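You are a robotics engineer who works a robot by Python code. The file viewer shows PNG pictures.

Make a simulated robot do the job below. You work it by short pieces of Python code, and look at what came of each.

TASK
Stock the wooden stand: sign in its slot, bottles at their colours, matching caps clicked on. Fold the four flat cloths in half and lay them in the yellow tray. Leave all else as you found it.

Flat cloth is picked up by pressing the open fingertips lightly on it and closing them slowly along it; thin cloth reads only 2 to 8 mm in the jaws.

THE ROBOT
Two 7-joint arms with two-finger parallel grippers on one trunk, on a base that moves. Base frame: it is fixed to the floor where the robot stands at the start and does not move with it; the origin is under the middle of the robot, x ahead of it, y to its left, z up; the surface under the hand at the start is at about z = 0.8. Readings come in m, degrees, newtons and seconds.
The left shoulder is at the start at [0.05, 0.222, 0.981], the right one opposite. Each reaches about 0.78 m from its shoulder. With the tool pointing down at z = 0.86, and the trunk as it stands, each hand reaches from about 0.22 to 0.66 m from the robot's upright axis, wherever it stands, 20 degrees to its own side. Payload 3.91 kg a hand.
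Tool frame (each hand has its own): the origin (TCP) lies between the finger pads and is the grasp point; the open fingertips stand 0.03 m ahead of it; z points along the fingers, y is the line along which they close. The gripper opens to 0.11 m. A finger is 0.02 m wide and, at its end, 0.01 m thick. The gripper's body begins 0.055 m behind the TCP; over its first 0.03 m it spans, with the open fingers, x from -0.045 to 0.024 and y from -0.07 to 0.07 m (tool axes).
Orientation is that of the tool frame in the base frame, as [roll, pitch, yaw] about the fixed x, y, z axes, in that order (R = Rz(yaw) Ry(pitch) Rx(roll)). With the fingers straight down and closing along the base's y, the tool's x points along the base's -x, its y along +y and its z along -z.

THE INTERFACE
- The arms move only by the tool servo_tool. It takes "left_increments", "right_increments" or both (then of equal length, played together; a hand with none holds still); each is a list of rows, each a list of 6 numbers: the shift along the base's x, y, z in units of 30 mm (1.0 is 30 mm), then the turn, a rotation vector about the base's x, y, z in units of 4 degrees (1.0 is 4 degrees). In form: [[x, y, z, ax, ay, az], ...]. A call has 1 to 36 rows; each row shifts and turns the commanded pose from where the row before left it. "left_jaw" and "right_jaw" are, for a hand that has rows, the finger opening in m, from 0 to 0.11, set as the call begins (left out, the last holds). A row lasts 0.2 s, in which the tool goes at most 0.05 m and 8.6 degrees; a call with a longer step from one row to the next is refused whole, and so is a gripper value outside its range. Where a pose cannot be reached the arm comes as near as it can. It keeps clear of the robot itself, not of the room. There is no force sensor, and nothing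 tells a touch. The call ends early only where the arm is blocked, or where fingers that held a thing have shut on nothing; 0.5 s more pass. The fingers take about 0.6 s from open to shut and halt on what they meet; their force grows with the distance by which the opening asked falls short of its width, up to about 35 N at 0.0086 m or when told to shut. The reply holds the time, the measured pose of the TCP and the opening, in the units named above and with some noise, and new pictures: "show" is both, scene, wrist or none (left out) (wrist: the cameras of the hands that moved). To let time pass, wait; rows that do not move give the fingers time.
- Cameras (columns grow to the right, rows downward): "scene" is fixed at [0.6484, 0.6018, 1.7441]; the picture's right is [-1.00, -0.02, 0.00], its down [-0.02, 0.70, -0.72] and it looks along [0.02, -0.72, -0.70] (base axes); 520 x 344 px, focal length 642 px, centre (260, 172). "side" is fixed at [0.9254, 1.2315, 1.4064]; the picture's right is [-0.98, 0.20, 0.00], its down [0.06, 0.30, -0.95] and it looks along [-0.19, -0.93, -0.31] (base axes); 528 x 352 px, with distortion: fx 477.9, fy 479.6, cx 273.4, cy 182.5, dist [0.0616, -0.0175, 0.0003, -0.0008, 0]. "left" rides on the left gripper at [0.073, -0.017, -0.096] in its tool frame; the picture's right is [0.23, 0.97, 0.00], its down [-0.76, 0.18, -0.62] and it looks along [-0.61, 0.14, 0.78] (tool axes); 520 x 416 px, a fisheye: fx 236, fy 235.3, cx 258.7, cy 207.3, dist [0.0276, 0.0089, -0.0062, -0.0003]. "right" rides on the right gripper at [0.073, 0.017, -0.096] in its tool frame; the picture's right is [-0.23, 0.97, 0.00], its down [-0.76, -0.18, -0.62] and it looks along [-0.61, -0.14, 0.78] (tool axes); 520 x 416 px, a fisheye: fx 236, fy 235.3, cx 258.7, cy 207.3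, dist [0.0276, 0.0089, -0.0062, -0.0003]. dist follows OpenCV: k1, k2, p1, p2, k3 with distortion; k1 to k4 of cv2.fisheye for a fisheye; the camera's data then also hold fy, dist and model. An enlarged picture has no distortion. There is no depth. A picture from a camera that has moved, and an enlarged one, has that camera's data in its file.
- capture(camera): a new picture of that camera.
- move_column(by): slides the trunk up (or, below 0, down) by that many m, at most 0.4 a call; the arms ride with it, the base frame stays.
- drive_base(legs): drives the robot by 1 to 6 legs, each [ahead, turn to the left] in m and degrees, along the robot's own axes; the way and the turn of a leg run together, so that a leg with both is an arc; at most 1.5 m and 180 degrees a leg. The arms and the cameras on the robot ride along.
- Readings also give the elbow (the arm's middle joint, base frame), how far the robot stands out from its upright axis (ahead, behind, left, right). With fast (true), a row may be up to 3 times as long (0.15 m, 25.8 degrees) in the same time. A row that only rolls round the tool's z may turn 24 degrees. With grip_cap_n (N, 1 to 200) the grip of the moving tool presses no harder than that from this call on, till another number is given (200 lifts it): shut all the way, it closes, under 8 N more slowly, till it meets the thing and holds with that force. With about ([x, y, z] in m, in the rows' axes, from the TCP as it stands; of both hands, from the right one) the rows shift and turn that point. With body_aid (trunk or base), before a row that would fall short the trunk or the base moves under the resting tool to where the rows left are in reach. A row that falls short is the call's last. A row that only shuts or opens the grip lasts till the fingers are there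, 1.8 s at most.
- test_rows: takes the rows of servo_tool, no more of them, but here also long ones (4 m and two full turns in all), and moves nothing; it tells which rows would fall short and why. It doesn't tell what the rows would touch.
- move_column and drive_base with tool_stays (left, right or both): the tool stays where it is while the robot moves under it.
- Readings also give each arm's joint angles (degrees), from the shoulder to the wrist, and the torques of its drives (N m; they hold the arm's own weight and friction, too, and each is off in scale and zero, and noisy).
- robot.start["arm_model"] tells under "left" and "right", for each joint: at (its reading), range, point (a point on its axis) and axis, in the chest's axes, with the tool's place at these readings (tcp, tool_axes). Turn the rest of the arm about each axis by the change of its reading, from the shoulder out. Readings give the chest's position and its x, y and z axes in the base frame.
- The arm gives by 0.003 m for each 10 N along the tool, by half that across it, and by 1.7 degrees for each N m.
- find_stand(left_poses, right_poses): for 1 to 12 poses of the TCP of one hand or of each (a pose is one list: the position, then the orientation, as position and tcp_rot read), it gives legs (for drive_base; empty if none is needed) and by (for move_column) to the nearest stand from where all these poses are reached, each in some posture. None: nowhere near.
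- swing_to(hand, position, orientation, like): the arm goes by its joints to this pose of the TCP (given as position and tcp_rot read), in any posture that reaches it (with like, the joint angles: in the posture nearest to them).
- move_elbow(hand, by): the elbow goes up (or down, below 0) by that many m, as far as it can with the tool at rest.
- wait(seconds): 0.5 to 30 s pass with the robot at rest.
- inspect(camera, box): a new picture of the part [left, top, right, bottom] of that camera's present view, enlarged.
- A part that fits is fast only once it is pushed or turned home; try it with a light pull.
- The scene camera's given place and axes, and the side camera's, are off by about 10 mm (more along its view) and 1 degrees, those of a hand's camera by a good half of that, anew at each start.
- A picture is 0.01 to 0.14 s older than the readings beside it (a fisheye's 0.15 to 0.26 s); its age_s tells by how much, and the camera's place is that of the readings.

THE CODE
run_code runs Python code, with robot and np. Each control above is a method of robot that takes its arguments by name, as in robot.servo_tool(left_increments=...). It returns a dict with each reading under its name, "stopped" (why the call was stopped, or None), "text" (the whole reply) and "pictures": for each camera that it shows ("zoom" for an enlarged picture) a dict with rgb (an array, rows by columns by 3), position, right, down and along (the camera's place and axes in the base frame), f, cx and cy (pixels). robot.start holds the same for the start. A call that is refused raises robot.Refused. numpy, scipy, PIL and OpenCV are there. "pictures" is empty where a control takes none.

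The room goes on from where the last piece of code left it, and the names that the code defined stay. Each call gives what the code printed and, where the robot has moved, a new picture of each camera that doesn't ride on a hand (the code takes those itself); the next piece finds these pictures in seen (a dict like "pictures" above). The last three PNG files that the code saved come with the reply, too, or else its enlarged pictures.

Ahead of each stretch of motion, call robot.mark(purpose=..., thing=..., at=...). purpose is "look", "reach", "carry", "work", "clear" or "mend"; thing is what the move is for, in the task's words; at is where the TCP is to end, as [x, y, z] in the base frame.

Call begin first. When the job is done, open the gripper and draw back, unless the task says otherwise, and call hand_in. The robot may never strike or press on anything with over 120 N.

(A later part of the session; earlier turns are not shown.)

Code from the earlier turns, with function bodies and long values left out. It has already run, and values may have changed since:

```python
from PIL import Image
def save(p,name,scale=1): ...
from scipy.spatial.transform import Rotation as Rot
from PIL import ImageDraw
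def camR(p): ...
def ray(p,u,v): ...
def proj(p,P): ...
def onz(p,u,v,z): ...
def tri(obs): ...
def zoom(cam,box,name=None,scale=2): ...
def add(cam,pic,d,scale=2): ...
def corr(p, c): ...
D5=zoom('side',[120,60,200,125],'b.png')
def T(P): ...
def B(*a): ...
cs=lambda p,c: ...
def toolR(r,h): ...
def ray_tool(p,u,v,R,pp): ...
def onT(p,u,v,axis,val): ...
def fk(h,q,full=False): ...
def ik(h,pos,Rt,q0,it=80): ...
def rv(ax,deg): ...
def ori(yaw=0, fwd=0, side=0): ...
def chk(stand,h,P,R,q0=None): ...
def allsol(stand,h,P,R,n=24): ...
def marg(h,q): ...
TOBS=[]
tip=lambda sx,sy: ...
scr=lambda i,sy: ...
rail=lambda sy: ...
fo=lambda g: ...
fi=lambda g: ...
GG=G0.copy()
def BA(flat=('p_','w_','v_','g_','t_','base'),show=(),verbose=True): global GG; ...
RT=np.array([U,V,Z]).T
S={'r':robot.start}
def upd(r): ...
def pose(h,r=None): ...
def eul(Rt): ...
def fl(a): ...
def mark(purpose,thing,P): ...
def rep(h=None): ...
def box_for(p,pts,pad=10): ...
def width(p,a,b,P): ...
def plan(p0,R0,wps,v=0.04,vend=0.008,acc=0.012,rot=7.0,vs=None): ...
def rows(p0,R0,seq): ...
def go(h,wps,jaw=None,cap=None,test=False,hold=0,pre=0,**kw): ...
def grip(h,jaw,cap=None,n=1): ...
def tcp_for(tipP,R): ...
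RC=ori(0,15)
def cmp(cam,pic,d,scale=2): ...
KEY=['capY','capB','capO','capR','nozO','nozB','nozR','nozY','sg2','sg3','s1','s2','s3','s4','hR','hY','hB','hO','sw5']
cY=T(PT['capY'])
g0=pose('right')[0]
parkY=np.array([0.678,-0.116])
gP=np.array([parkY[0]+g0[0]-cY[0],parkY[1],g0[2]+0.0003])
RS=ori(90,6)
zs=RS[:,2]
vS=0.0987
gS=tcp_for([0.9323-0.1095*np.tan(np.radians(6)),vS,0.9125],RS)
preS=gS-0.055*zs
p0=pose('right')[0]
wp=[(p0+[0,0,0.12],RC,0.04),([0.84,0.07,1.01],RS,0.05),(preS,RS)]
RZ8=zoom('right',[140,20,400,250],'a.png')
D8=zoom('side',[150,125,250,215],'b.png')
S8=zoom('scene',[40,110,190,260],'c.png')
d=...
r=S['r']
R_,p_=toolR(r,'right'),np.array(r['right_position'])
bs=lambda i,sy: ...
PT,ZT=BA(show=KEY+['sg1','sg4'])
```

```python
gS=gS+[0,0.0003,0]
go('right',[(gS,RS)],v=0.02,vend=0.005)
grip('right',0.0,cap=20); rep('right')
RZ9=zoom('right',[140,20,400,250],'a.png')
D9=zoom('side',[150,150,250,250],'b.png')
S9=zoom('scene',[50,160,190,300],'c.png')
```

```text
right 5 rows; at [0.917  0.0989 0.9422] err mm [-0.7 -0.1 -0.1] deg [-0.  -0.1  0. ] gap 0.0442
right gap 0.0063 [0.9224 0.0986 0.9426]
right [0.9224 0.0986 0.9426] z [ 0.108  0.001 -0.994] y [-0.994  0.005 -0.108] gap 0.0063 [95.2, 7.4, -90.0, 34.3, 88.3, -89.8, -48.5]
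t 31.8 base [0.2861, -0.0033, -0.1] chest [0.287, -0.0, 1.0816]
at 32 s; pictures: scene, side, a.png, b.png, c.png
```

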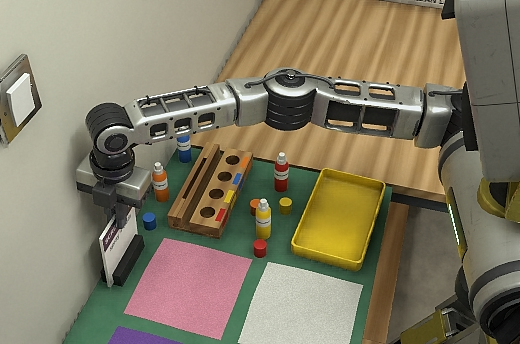

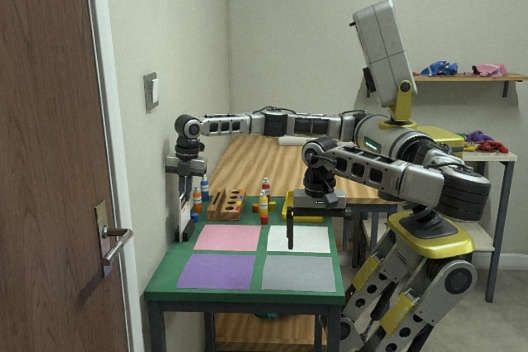

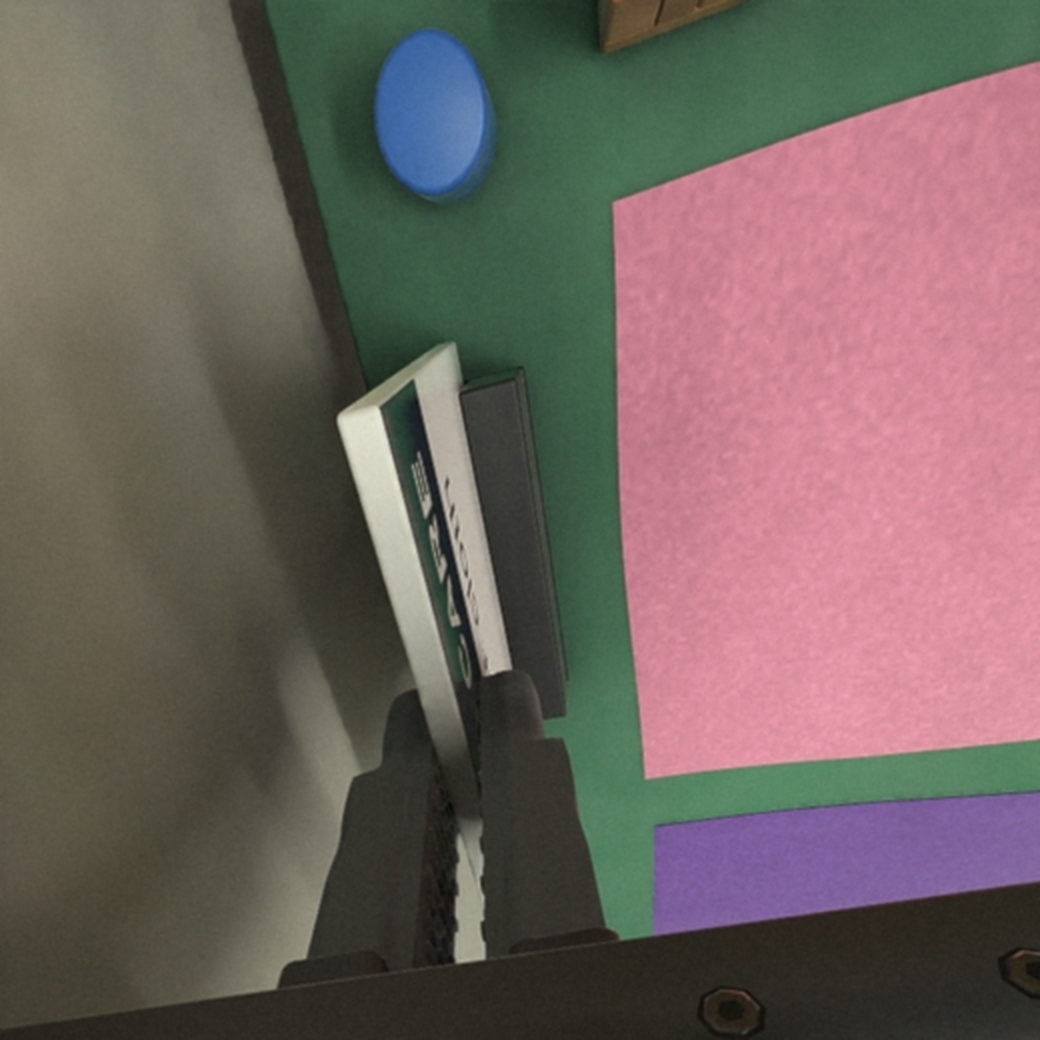

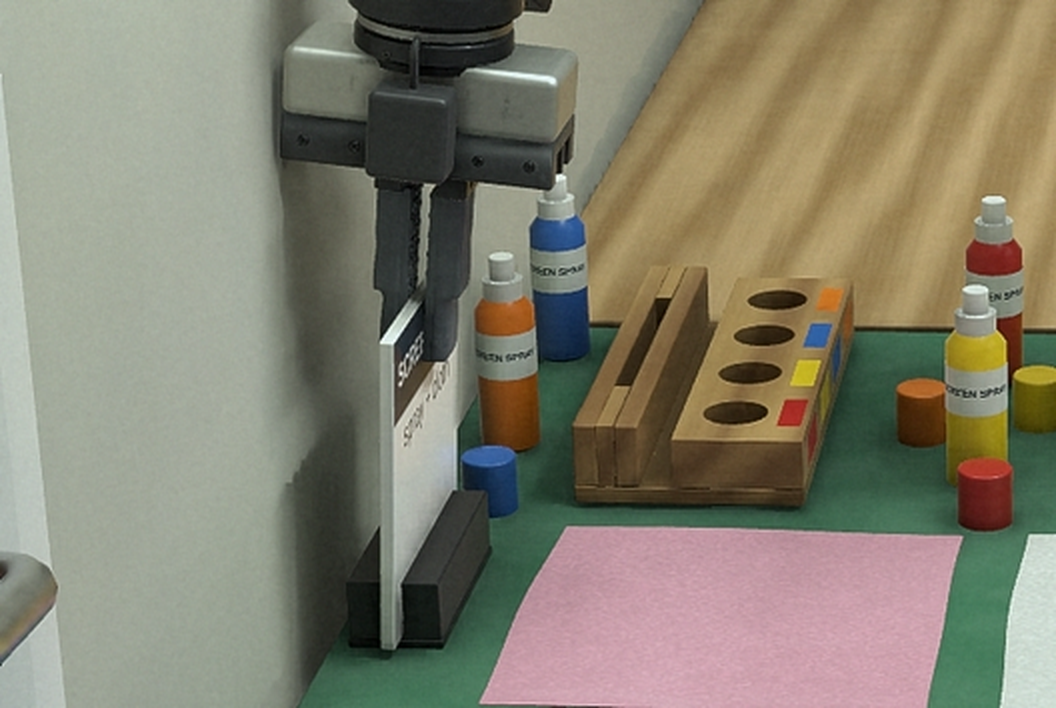

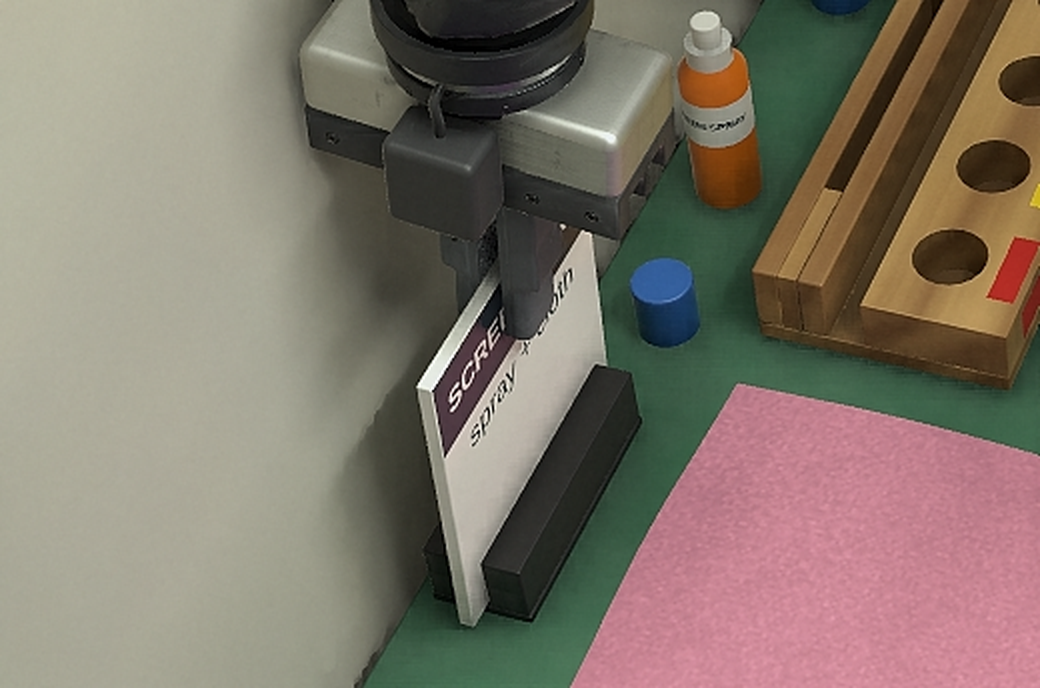

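```python
print(S['r']['text'])
q=cs(D9,'side')
for nm,(x,y) in dict(topback=(379,343),topfront=(394,345),botback=(381,648),botfront=(396,650),hd1=(403,584),hd5=(346,583),hd2=(439,585)).items():
    print(nm,onT(q,x/2,y/2,1,0.159 if nm[0]!='h' else 0.149))
print({k:T(PT[k]) for k in ('hd1','hd2','hd5','sg5','sg6')})
print('body',onT(q,280/2,158/2,1,0.0988+0.024))
```

```text
t: 31.8
left_position: [0.6384, 0.2907, 0.9595]
left_tcp_rot: [-179.8, 0.0, 75.5]
left_finger_gap: 0.11
left_joint angles: [108.8, 72.1, -96.8, 122.5, 100.9, -96.3, -53.9]
left_joint torques: [8.89, -3.16, 6.51, -0.92, -0.05, 0.02, 0.05]
left_elbow: [0.441, 0.499, 1.115]
right_position: [0.9182, -0.1323, 0.9426]
right_tcp_rot: [-173.8, 0.1, -104.6]
right_finger_gap: 0.0063
right_joint angles: [95.2, 7.4, -90.0, 34.3, 88.3, -89.8, -48.5]
right_joint torques: [14.01, -1.57, 2.98, 0.84, 1.35, -2.8, -0.11]
right_elbow: [0.632, -0.24, 1.109]
right joints allow a turn about the tool's z of: [220.0, -120.0]
trunk travel left (down, up): [-0.323, 0.159]
robot x, y, heading: [0.2861, -0.0033, -0.1]
stands out: [0.69, 0.29, 0.56, 0.3]
chest position: [0.287, -0.0, 1.0816]
chest axes: [[1.0, 0.0002, -0.002], [-0.0002, 1.0, 0.0001], [0.002, -0.0001, 1.0]]
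topback [0.9272 0.159  0.9383]
topfront [0.9212 0.159  0.9375]
botback [0.9355 0.159  0.8044]
botfront [0.9293 0.159  0.8036]
hd1 [0.9271 0.149  0.8287]
hd5 [0.9508 0.149  0.8288]
hd2 [0.9121 0.149  0.8285]
{'hd1': array([0.9273, 0.1491, 0.8287]), 'hd2': array([0.9126, 0.1484, 0.8286]), 'hd5': array([0.9507, 0.1488, 0.8286]), 'sg5': array([0.9347, 0.1599, 0.804 ]), 'sg6': array([0.9292, 0.1593, 0.8036])}
body [0.9718 0.1228 1.0039]
at 32 s; pictures: none, as the robot has not moved
```

```python
def tq(h='right'): print(h,'torques',S['r'][h+'_joint torques'],'pos',pose(h)[0],'gap',S['r'][h+'_finger_gap'],'chest',S['r']['chest position'])
def nudge(h,d,n=1,rot=(0,0,0),**kw):
    r=upd(robot.servo_tool(**{h+'_increments':[fl(RT@np.array(d,float)/0.03/n)+fl(RT@np.array(rot,float)/4/n)]*n},**kw)); tq(h); return r
mark('carry','sign',[0.87,-0.116,0.99])
r=nudge('right',[0.001,0,0])
```

```text
right torques [13.58, -1.35, 2.84, 1.01, 1.19, -2.53, -0.1] pos [0.9224 0.0986 0.9427] gap 0.0063 chest [0.2866, -0.0, 1.0816]
at 32 s; pictures: scene, side
```

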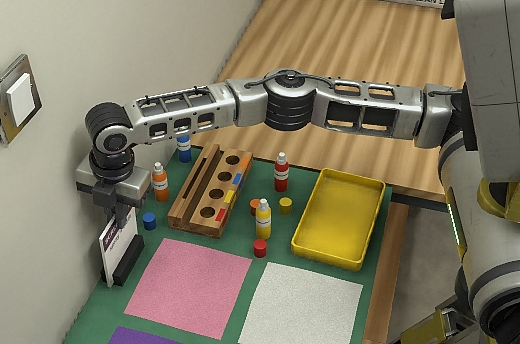

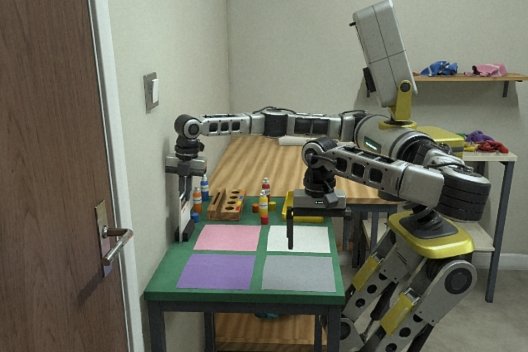

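```python
r=nudge('right',[0.0035,0,0],n=1)
r=nudge('right',[-0.0004,0,0.008],n=2)
D9=zoom('side',[150,150,250,250],'b.png')
q=cs(D9,'side')
```

```text
right torques [15.02, -0.59, 2.74, -0.16, 0.47, -1.18, -0.08] pos [0.9226 0.0985 0.9427] gap 0.006 chest [0.2857, -0.0, 1.0816]
right torques [23.86, 0.06, 4.87, 0.1, -0.05, -0.78, -0.1] pos [0.9227 0.0986 0.9428] gap 0.006 chest [0.2867, -0.0003, 1.0814]
at 33 s; pictures: scene, side, b.png
```

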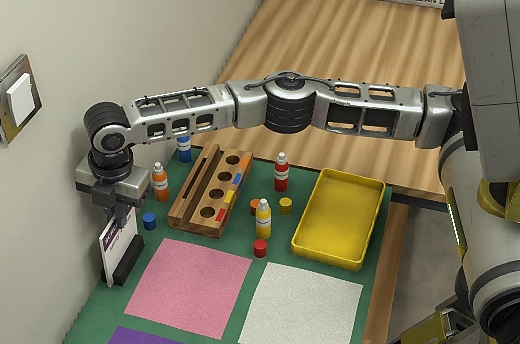

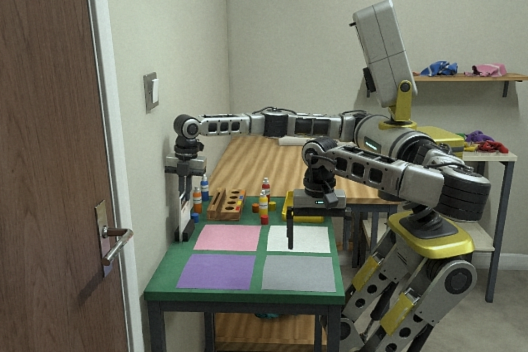

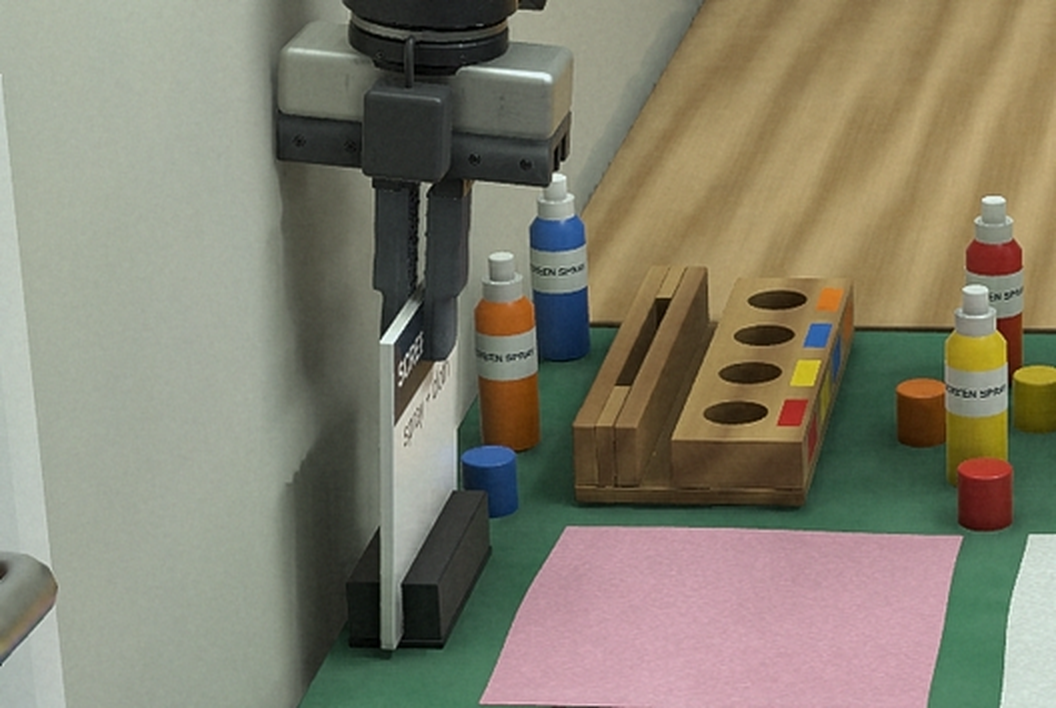

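```python
p,R=pose('right'); print('tilt',np.degrees(np.arcsin(R[0,2])))
r=nudge('right',[0.003,0,0],n=2,rot=(0,-2,0),grip_cap_n=14)
p,R=pose('right'); print('tilt',np.degrees(np.arcsin(R[0,2])))
D9=zoom('side',[150,150,250,250],'b.png')
```

```text
tilt 5.300316683218498
right torques [18.01, 1.23, 3.03, -1.7, -0.99, 1.18, -0.22] pos [0.9221 0.0989 0.951 ] gap 0.0067 chest [0.2849, -0.0, 1.0817]
tilt 6.90000000000001
at 34 s; pictures: scene, side, b.png
```

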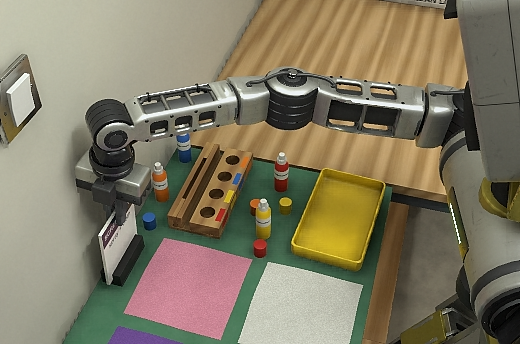

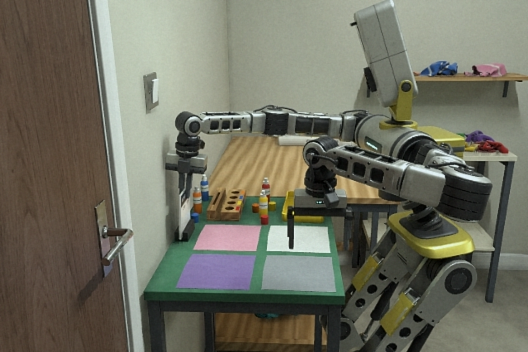

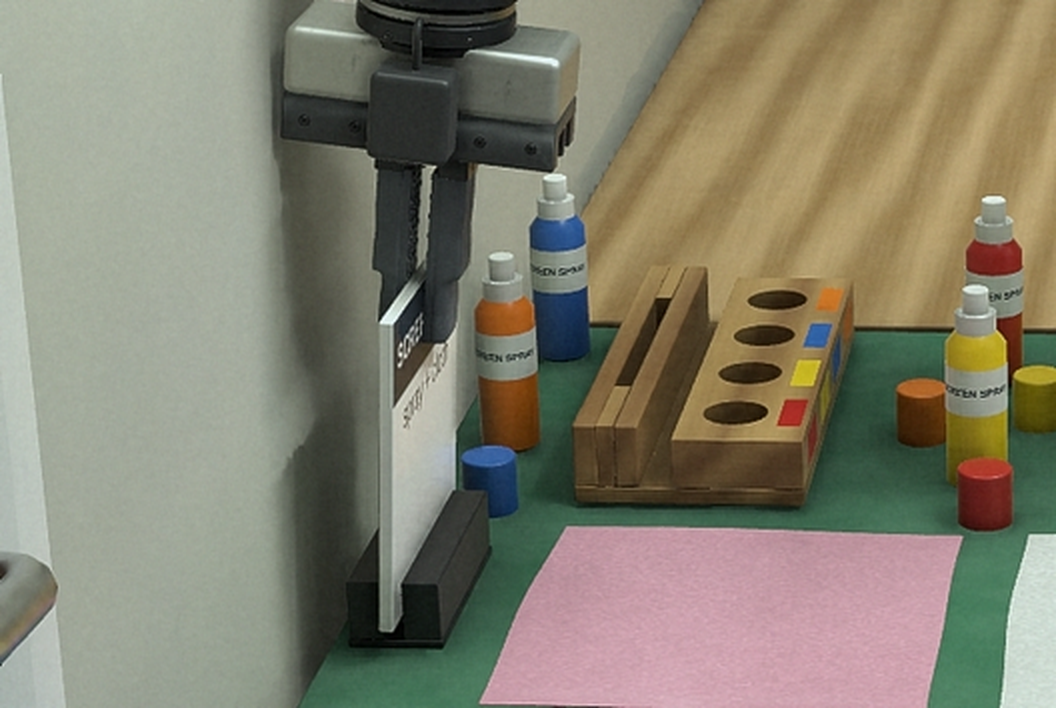

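```python
def go(h,wps,jaw=None,cap=None,test=False,hold=0,pre=0,start=None,**kw):
    p0,R0=start or pose(h); seq=[(p0,R0)]*pre+plan(p0,R0,wps,**kw); seq+= [seq[-1]]*hold; rw=rows(p0,R0,seq)
    if test: print(len(rw),robot.test_rows(**{h+'_increments':rw[:36]})['text']); return
    for i in range(0,len(rw),36):
        a={h+'_increments':rw[i:i+36]}
        if jaw is not None: a[h+'_jaw']=jaw
        if cap is not None: a['grip_cap_n']=cap
        r=upd(robot.servo_tool(**a))
        if r['stopped']: break
    p,R=pose(h); print(h,len(rw),'rows; at',p,'err mm',np.round((p-seq[-1][0])*1000,1),'deg',np.round(np.degrees(Rot.from_matrix(R@seq[-1][1].T).as_rotvec()),2),'gap',r[h+'_finger_gap'],'tq',r[h+'_joint torques'])
    return r
c0=(np.array([0.9241,0.0989,0.9502]),ori(90,8))
RV=ori(90,0)
slot=np.mean([T(PT[k]) for k in('s1','s2','s3','s4')],0); print(slot)
hov=np.array([slot[0],slot[1],slot[2]+0.139+0.010])
mark('carry','sign',hov-[0,0,0.04])
go('right',[([0.9215,0.0989,0.958],ori(90,8),0.004),([0.9125,0.0989,0.972],ori(90,8),0.008),([0.909,0.0989,0.99],ori(90,8),0.01)],start=c0,v=0.01,vend=0.008,vs=0.004,cap=20)
go('right',[([0.872,0.06,1.0],ori(90,1),0.03),(hov+[0,0,0.012],RV,0.01),(hov,RV)],v=0.03,vend=0.004)
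RZ9=zoom('right',[170,40,370,240],'a.png')
D9=zoom('side',[190,165,250,225],'b.png')
S9=zoom('scene',[145,110,255,235],'c.png')
```

```text
[ 0.8698 -0.1164  0.8384]
right 5 rows; at [0.9094 0.099  0.9908] err mm [0.4 0.1 0.8] deg [-0.1  0.   0. ] gap 0.0055 tq [16.79, 0.3, 3.72, -1.58, -0.22, 0.01, -0.19]
right 11 rows; at [ 0.8703 -0.1169  0.9863] err mm [ 0.5 -0.5 -1.1] deg [-0.1 -0.1  0. ] gap 0.0055 tq [13.94, -0.59, 5.81, -1.08, -0.09, 0.07, -0.21]
at 38 s; pictures: scene, side, a.png, b.png, c.png
```

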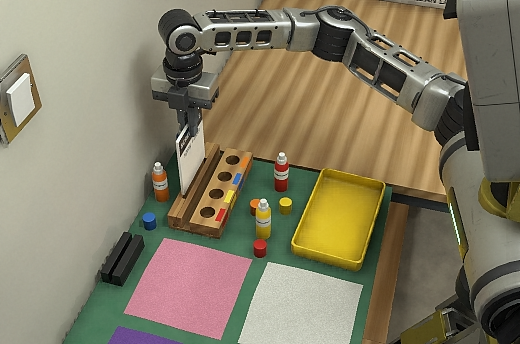

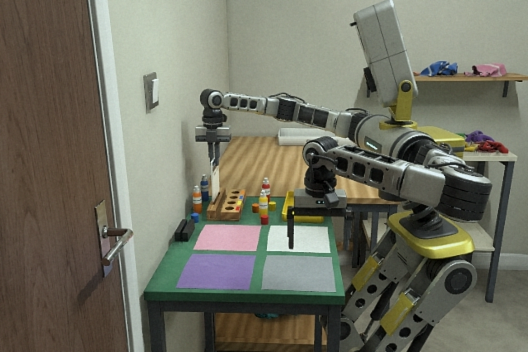

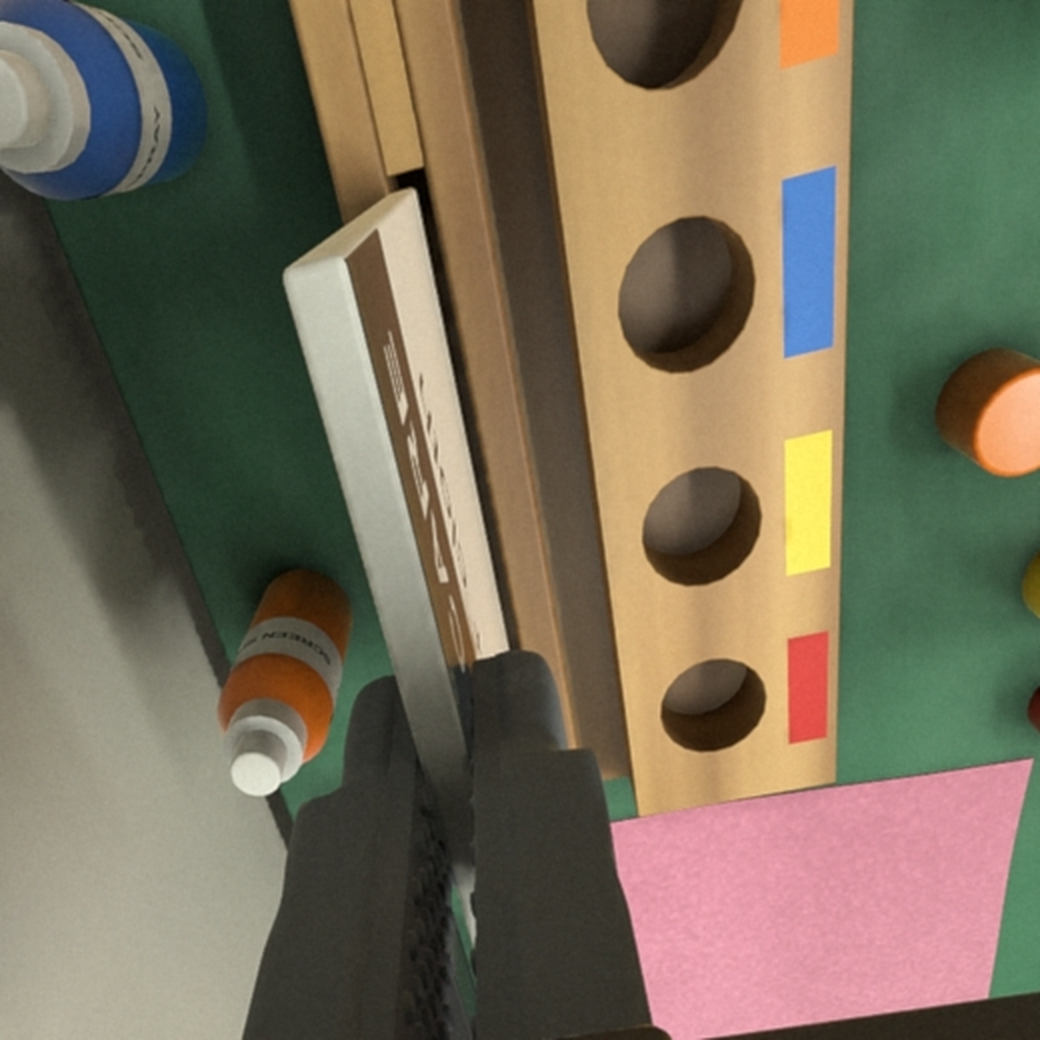

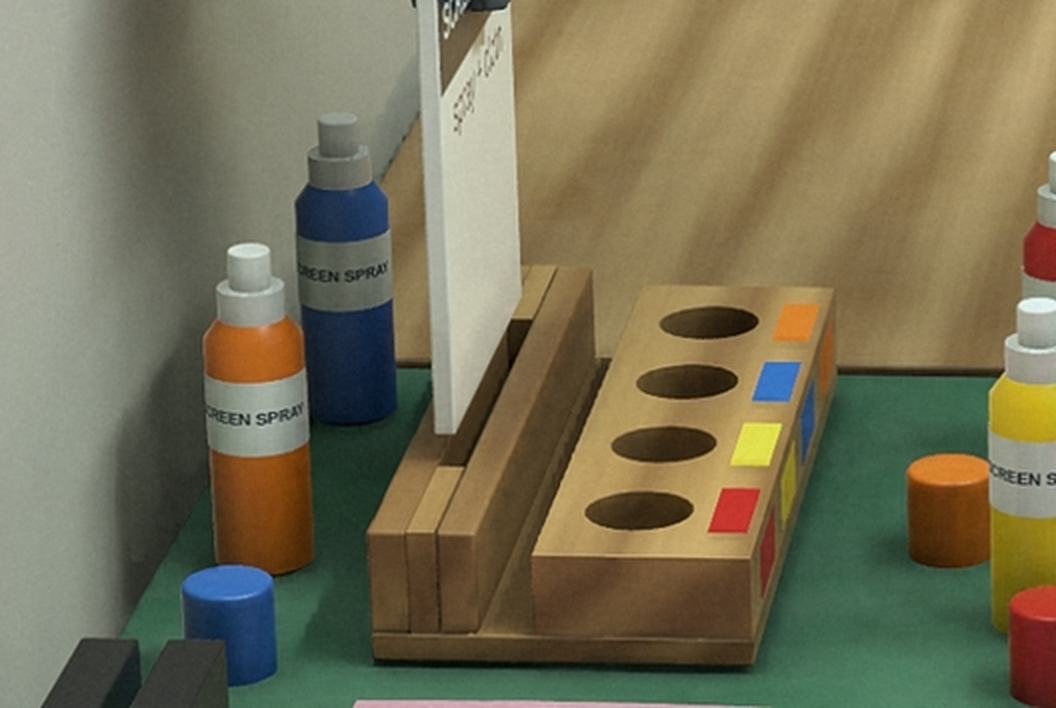

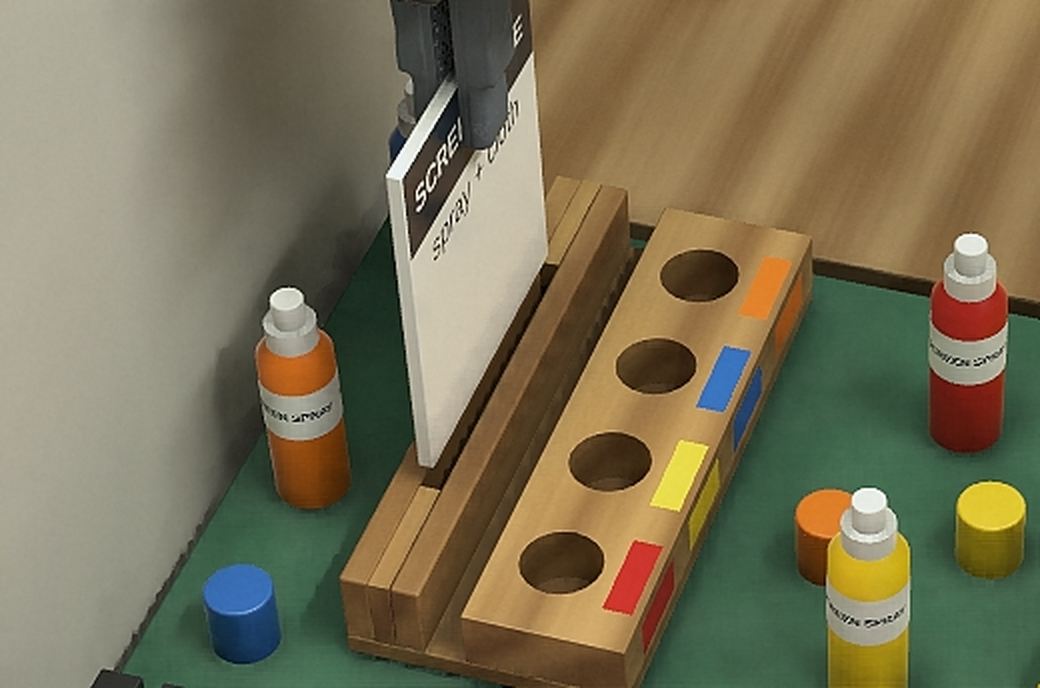

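```python
def tr(*obs):
    X,e=tri([(cs(p,c),x/2,y/2) for c,p,(x,y) in obs]); return T(X),e
print('sign L front',tr(('side',D9,(455,434)),('scene',S9,(434,467))))
print('sign L back',tr(('side',D9,(435,434)),('scene',S9,(419,465))))
print('slot L front',tr(('side',D9,(464,467)),('scene',S9,(440,490))))
print('slot L back',tr(('side',D9,(438,466)),('scene',S9,(420,486))))
print('sign R front',tr(('side',D9,(522,297)),('scene',S9,(548,251)),('right',RZ9,(415,187))))
print('slot R front',tr(('side',D9,(532,321)),('scene',S9,(558,266)),('right',RZ9,(424,167))))
p=cs(RZ9,'right')
print('wrist only: sign RF',T(onz(p,415/2,187/2,0.8475)),'RB',T(onz(p,388/2,195/2,0.8475)),'slot RF',T(onz(p,424/2,167/2,0.8384)),'RB',T(onz(p,388/2,177/2,0.8384)))
print('sign front edge mid',T(onz(p,509/2,650/2,0.8475)),'slot front edge mid',T(onz(p,485/2,500/2,0.8384)))
d=dict(hB=(686,294),hY=(702,526),hR=(714,705),nozO=(256,774),s3=(424,167),s4=(388,177),p_nr=(1033,759)); cmp('right',RZ9,d)
```

```text
sign L front (array([ 0.8684, -0.0562,  0.8474]), [np.float64(0.1), np.float64(0.1)])
sign L back (array([ 0.8739, -0.0555,  0.8476]), [np.float64(0.1), np.float64(0.1)])
slot L front (array([ 0.866 , -0.054 ,  0.8384]), [np.float64(0.0), np.float64(0.0)])
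slot L back (array([ 0.8733, -0.0535,  0.8388]), [np.float64(0.1), np.float64(0.1)])
sign R front (array([ 0.8679, -0.1752,  0.8469]), [np.float64(0.6), np.float64(0.8), np.float64(0.8)])
slot R front (array([ 0.8655, -0.1775,  0.8382]), [np.float64(0.5), np.float64(0.4), np.float64(0.6)])
wrist only: sign RF [ 0.867  -0.1751  0.8475] RB [ 0.8725 -0.1751  0.8475] slot RF [ 0.8649 -0.1775  0.8384] RB [ 0.8724 -0.1776  0.8384]
sign front edge mid [ 0.8671 -0.0759  0.8475] slot front edge mid [ 0.866  -0.1113  0.8384]
hB px err [-0.2 -1.8] mm at its z [ 0.  -0.7  0. ]
hY px err [ 1.  -1.8] mm at its z [-0.6 -0.8  0. ]
hR px err [ 0.9 -2.8] mm at its z [-0.6 -1.7  0. ]
nozO px err [ 3.2 -3.6] mm at its z [-2.1 -1.5  0. ]
s3 px err [3.2 2.2] mm at its z [-1.1  1.   0. ]
s4 px err [3.9 2.4] mm at its z [-1.3  1.1  0. ]
p_nr px err [ 0.4 -1.8] mm at its z [-0.  -1.5  0. ]
at 38 s; pictures: none, as the robot has not moved
```

```python
r=upd(robot.servo_tool(right_increments=[fl(RT@np.array(d)/0.03)+[0,0,0] for d in ([-0.0013,0,-0.003],[0,0,-0.004],[0,0,-0.004],[0,0,-0.004])])); tq()
p=pose('right')[0]
if p[2]<0.9863-0.015+0.0015 and r['right_joint torques'][0]>11:
    nudge('right',[0,0,-0.025],n=4)
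D9=zoom('side',[180,150,260,230],'b.png')
```

```text
right torques [13.07, -1.19, 5.85, -1.14, -0.08, 0.01, -0.26] pos [ 0.8682 -0.1166  0.9719] gap 0.0055 chest [0.2852, -0.0, 1.0813]
right torques [10.71, -0.26, 3.77, -1.03, -0.22, 0.14, -0.17] pos [ 0.8685 -0.1161  0.9493] gap 0.0055 chest [0.2848, 0.0004, 1.0815]
at 40 s; pictures: scene, side, b.png
```

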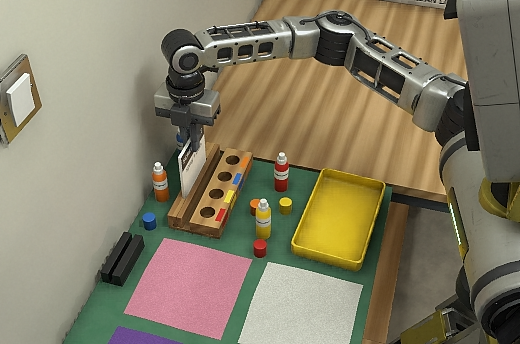

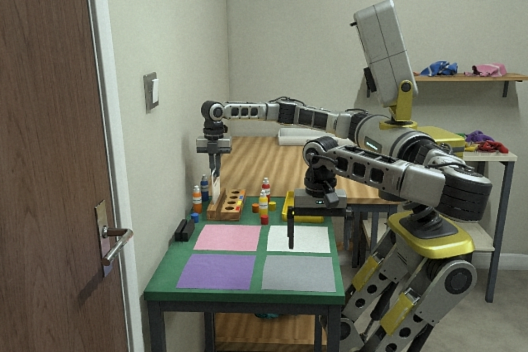

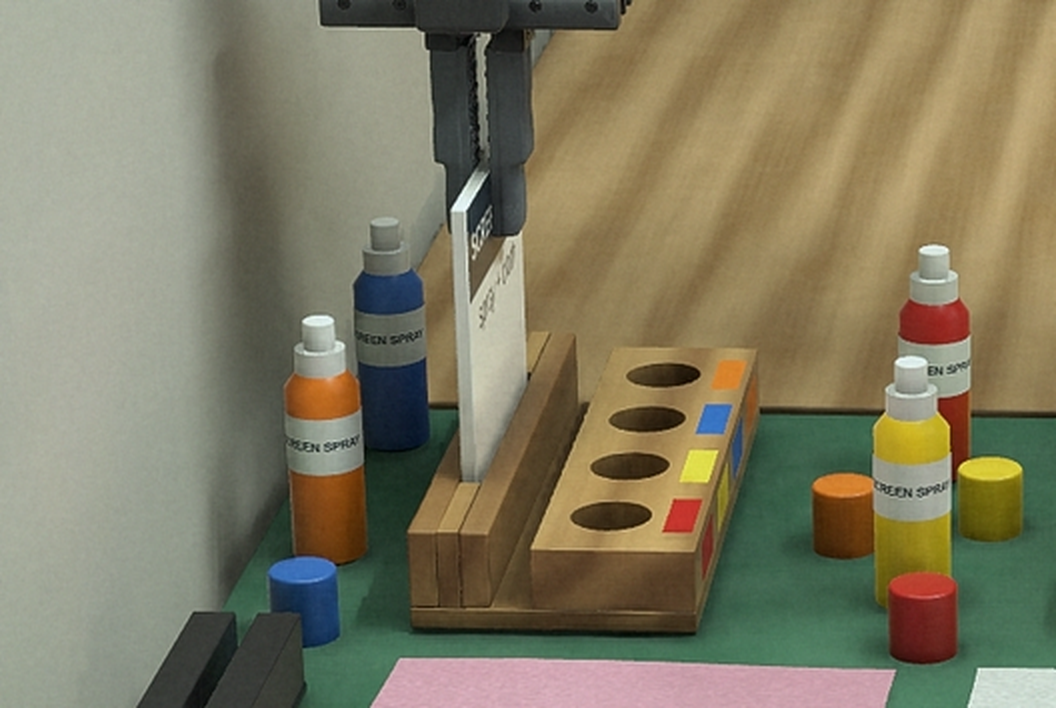

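```python
mark('work','sign',pose('right')[0]-[0,0,0.003])
r=nudge('right',[0,0,-0.005],n=2)
```

```text
right torques [6.59, 0.66, 2.23, -1.17, -0.23, 0.17, -0.17] pos [ 0.8684 -0.1154  0.9489] gap 0.0055 chest [0.2844, 0.0007, 1.0815]
at 41 s; pictures: scene, side
```

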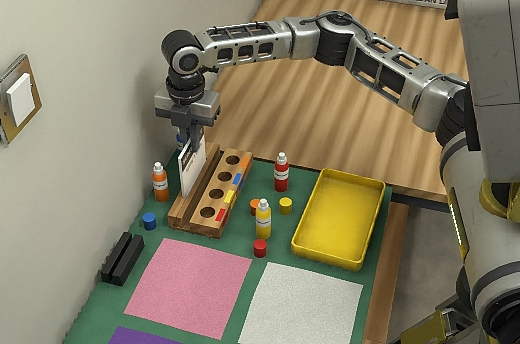

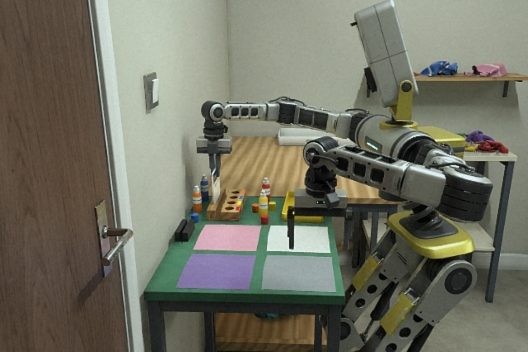

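```python
mark('clear','sign',[0.8685,-0.116,1.0])
nudge('right',[0,0,0.006],n=1,right_jaw=0.042); upd(robot.servo_tool(right_increments=[[0]*6])); tq()
RB_=ori(0,9)
bO=T(PT['nozO']); gO=tcp_for([bO[0],bO[1],0.846],RB_); print(gO)
p0=pose('right')[0]
wp=[([p0[0],p0[1],1.0],RV,0.015),([gO[0]-0.003,gO[1],1.0],RB_,0.015),(gO+[0,0,0.062],RB_)]
go('right',wp,test=True)
mark('reach','orange bottle',gO)
go('right',wp,vend=0.006)
RZ9=zoom('right',[150,60,400,250],'a.png')
D9=zoom('side',[165,140,255,230],'b.png')
```

```text
right torques [12.74, -0.02, 5.34, -0.77, -0.16, 0.06, -0.24] pos [ 0.8685 -0.1163  0.9481] gap 0.0425 chest [0.2852, -0.0, 1.0813]
right torques [12.89, -0.07, 5.38, -0.5, -0.11, 0.01, -0.22] pos [ 0.8685 -0.1165  0.9478] gap 0.0425 chest [0.2852, -0.0, 1.0813]
[ 0.924  -0.0786  0.8756]
19 every row is in reach
right 20 rows; at [ 0.9239 -0.0786  0.9375] err mm [-0.1 -0.1 -0.1] deg [-0.1   0.1  -0.22] gap 0.0425 tq [14.23, 0.36, 5.45, -1.05, -0.22, 0.22, -0.21]
at 47 s; pictures: scene, side, a.png, b.png
```

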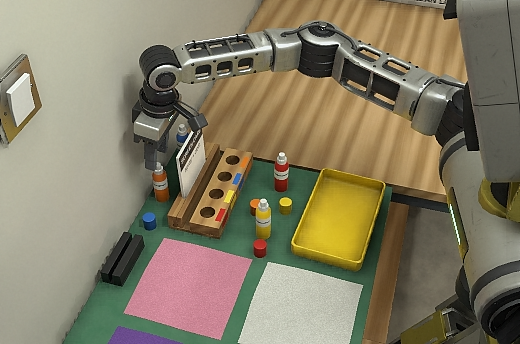

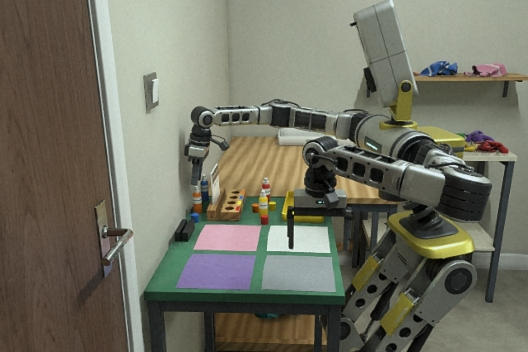

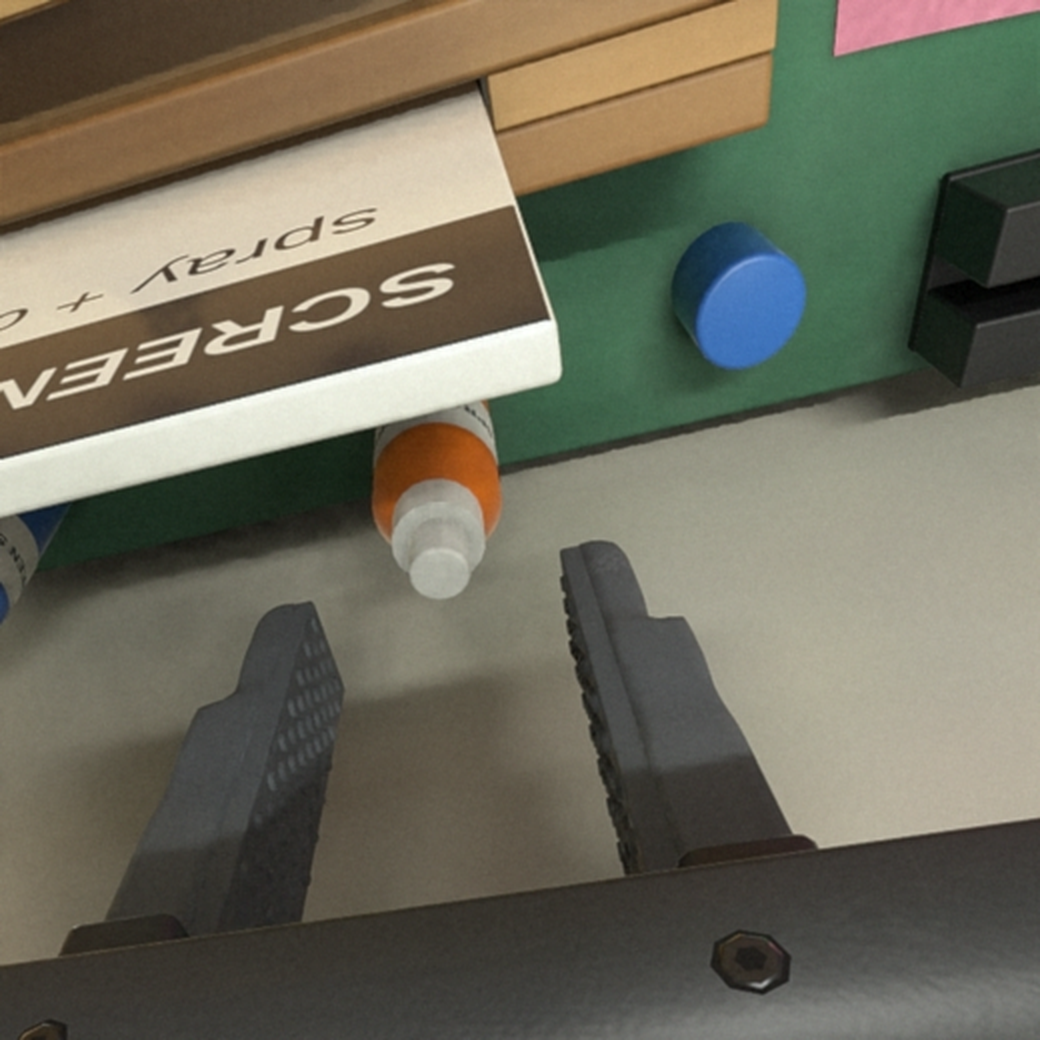

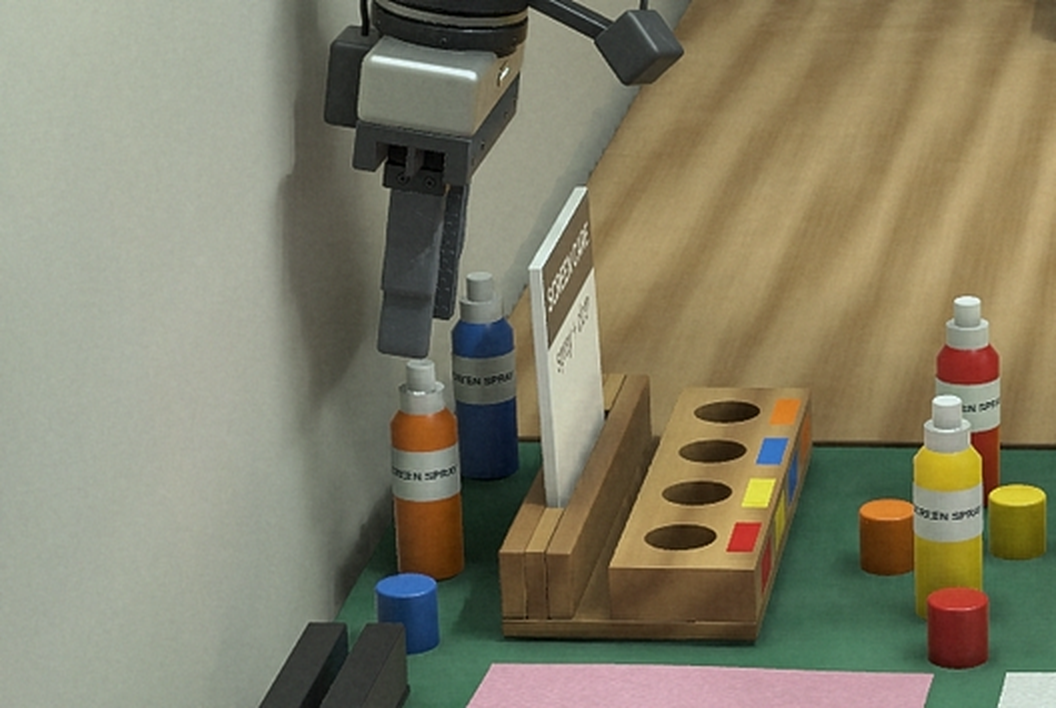

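```python
cmp('right',RZ9,dict(nozO=(440,573),capB=(749,311),s2=(487,76),s1=(497,132)))
print('sign top back',tr(('side',D9,(528,266)),('right',RZ9,(562,378))))
print('camera cube low',onT(cs(D9,'side'),628/2,86/2,1,-0.0786+0.017+0.012))
go('right',[(gO,RB_)],v=0.02,vend=0.005)
grip('right',0.0,cap=12); gO_m=pose('right')[0]
D9=zoom('side',[165,140,255,230],'b.png')
```

```text
nozO px err [-1.4 -2.4] mm at its z [-1.2 -0.3  0. ]
capB px err [-1.7 -2.6] mm at its z [-1.4 -0.9  0. ]
s2 px err [-1.1 -2.7] mm at its z [-0.8 -0.3  0. ]
s1 px err [-0.3 -1. ] mm at its z [-0.3 -0.1  0. ]
sign top back (array([ 0.8759, -0.0564,  0.9439]), [np.float64(0.6), np.float64(0.6)])
camera cube low [ 0.831  -0.0496  1.0228]
right 5 rows; at [ 0.9236 -0.0787  0.8752] err mm [-0.4 -0.1 -0.4] deg [ 0.  -0.3  0.3] gap 0.0425 tq [14.66, 1.17, 5.57, -0.69, -0.26, 0.2, -0.17]
right gap 0.027 [ 0.9236 -0.0789  0.8759]
at 50 s; pictures: scene, side, b.png
```

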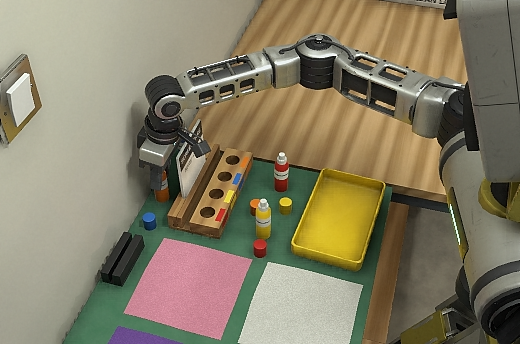

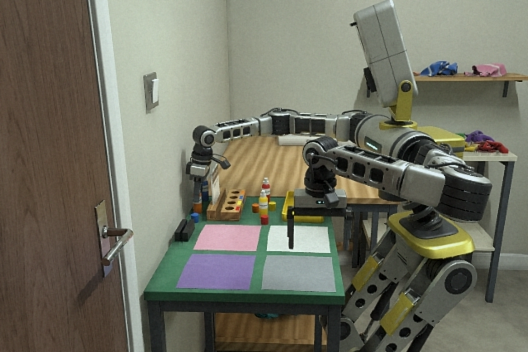

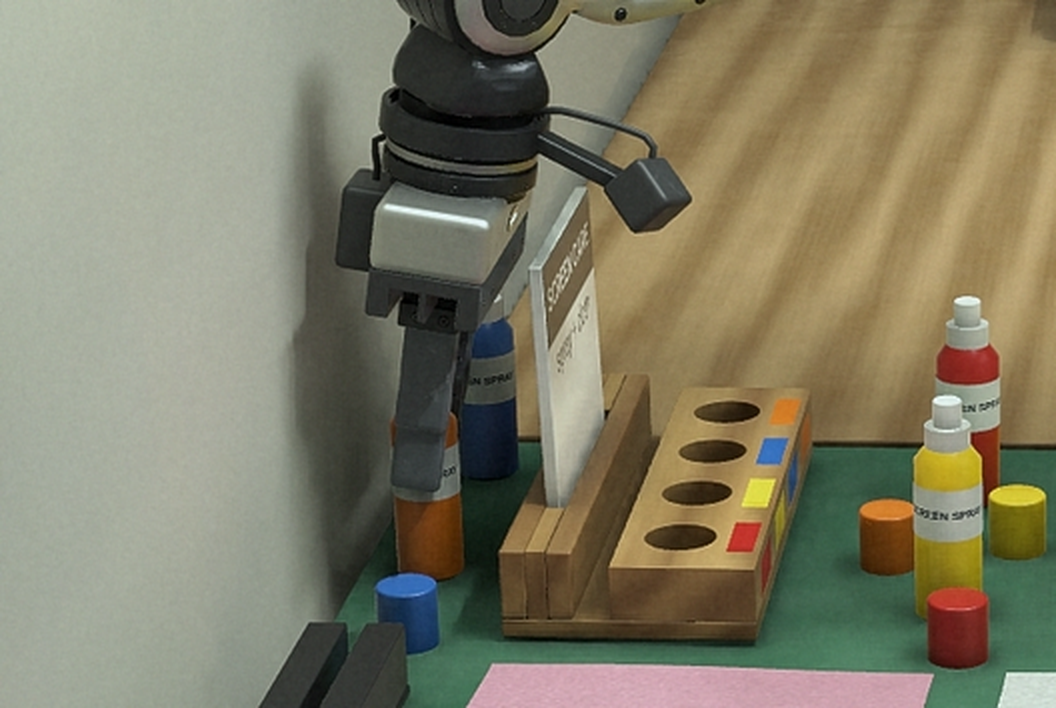

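```python
def hover_for(hole,bot,g): 
    h=T(PT[hole]); return np.array([h[0]+g[0]-bot[0],h[1],g[2]+(h[2]+0.006-0.7985)])
hv=hover_for('hO',bO,gO_m); print(hv)
wp=[([gO_m[0],gO_m[1],1.04],RB_,0.03),([hv[0],hv[1],1.04],RB_,0.03),(hv,RB_)]
go('right',wp,test=True)
mark('carry','orange bottle',hv-[0,0,0.029])
go('right',wp,vend=0.004)
def look3(P,half=0.035):
    P=np.array(P,float); out={}
    for cam,nm in (('scene','a.png'),('side','b.png'),('right','c.png')):
        f=robot.capture(camera=cam)['pictures'][cam]; p=cs(f,cam); uv=proj(p,B(P))
        hp=max(half/np.linalg.norm(B(P)-p['position'])*p['f'],{'scene':28,'side':29,'right':43}[cam]); H,W=f['rgb'].shape[:2]
        out[cam]=zoom(cam,[max(0,uv[0]-hp),max(0,uv[1]-hp),min(W,uv[0]+hp),min(H,uv[1]+hp)])
    return out
def circ(c,r,n=48,R=np.eye(3)): return [np.array(c)+R@np.array([r*np.cos(t),r*np.sin(t),0]) for t in np.linspace(0,2*np.pi,n,endpoint=False)]
def overlay(pics,curves,scale=2):
    for (cam,pic),nm in zip(pics.items(),('a.png','b.png','c.png')):
        im=Image.fromarray(pic['rgb']); im=im.resize((im.width*scale,im.height*scale),Image.LANCZOS); dr=ImageDraw.Draw(im); p=cs(pic,cam)
        for pts,col in curves:
            for P in pts:
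                x,y=proj(p,B(P))*scale; dr.ellipse([x-1,y-1,x+1,y+1],fill=col)
        im.save(nm)
h=T(PT['hO']); LK=look3(h+[0,0,0.01])
overlay(LK,[(circ(h,0.015),(0,255,0)),(circ(h+[0,0,0.0075],0.014),(255,0,255))])
```

```text
[ 0.8097 -0.1948  0.9149]
14 every row is in reach
right 15 rows; at [ 0.81   -0.1948  0.9147] err mm [ 0.3  0.1 -0.2] deg [ 0.   0.2 -0.2] gap 0.027 tq [9.72, -1.07, 6.11, -1.31, -0.15, 0.19, -0.18]
at 53 s; pictures: scene, side, a.png, b.png, c.png
```

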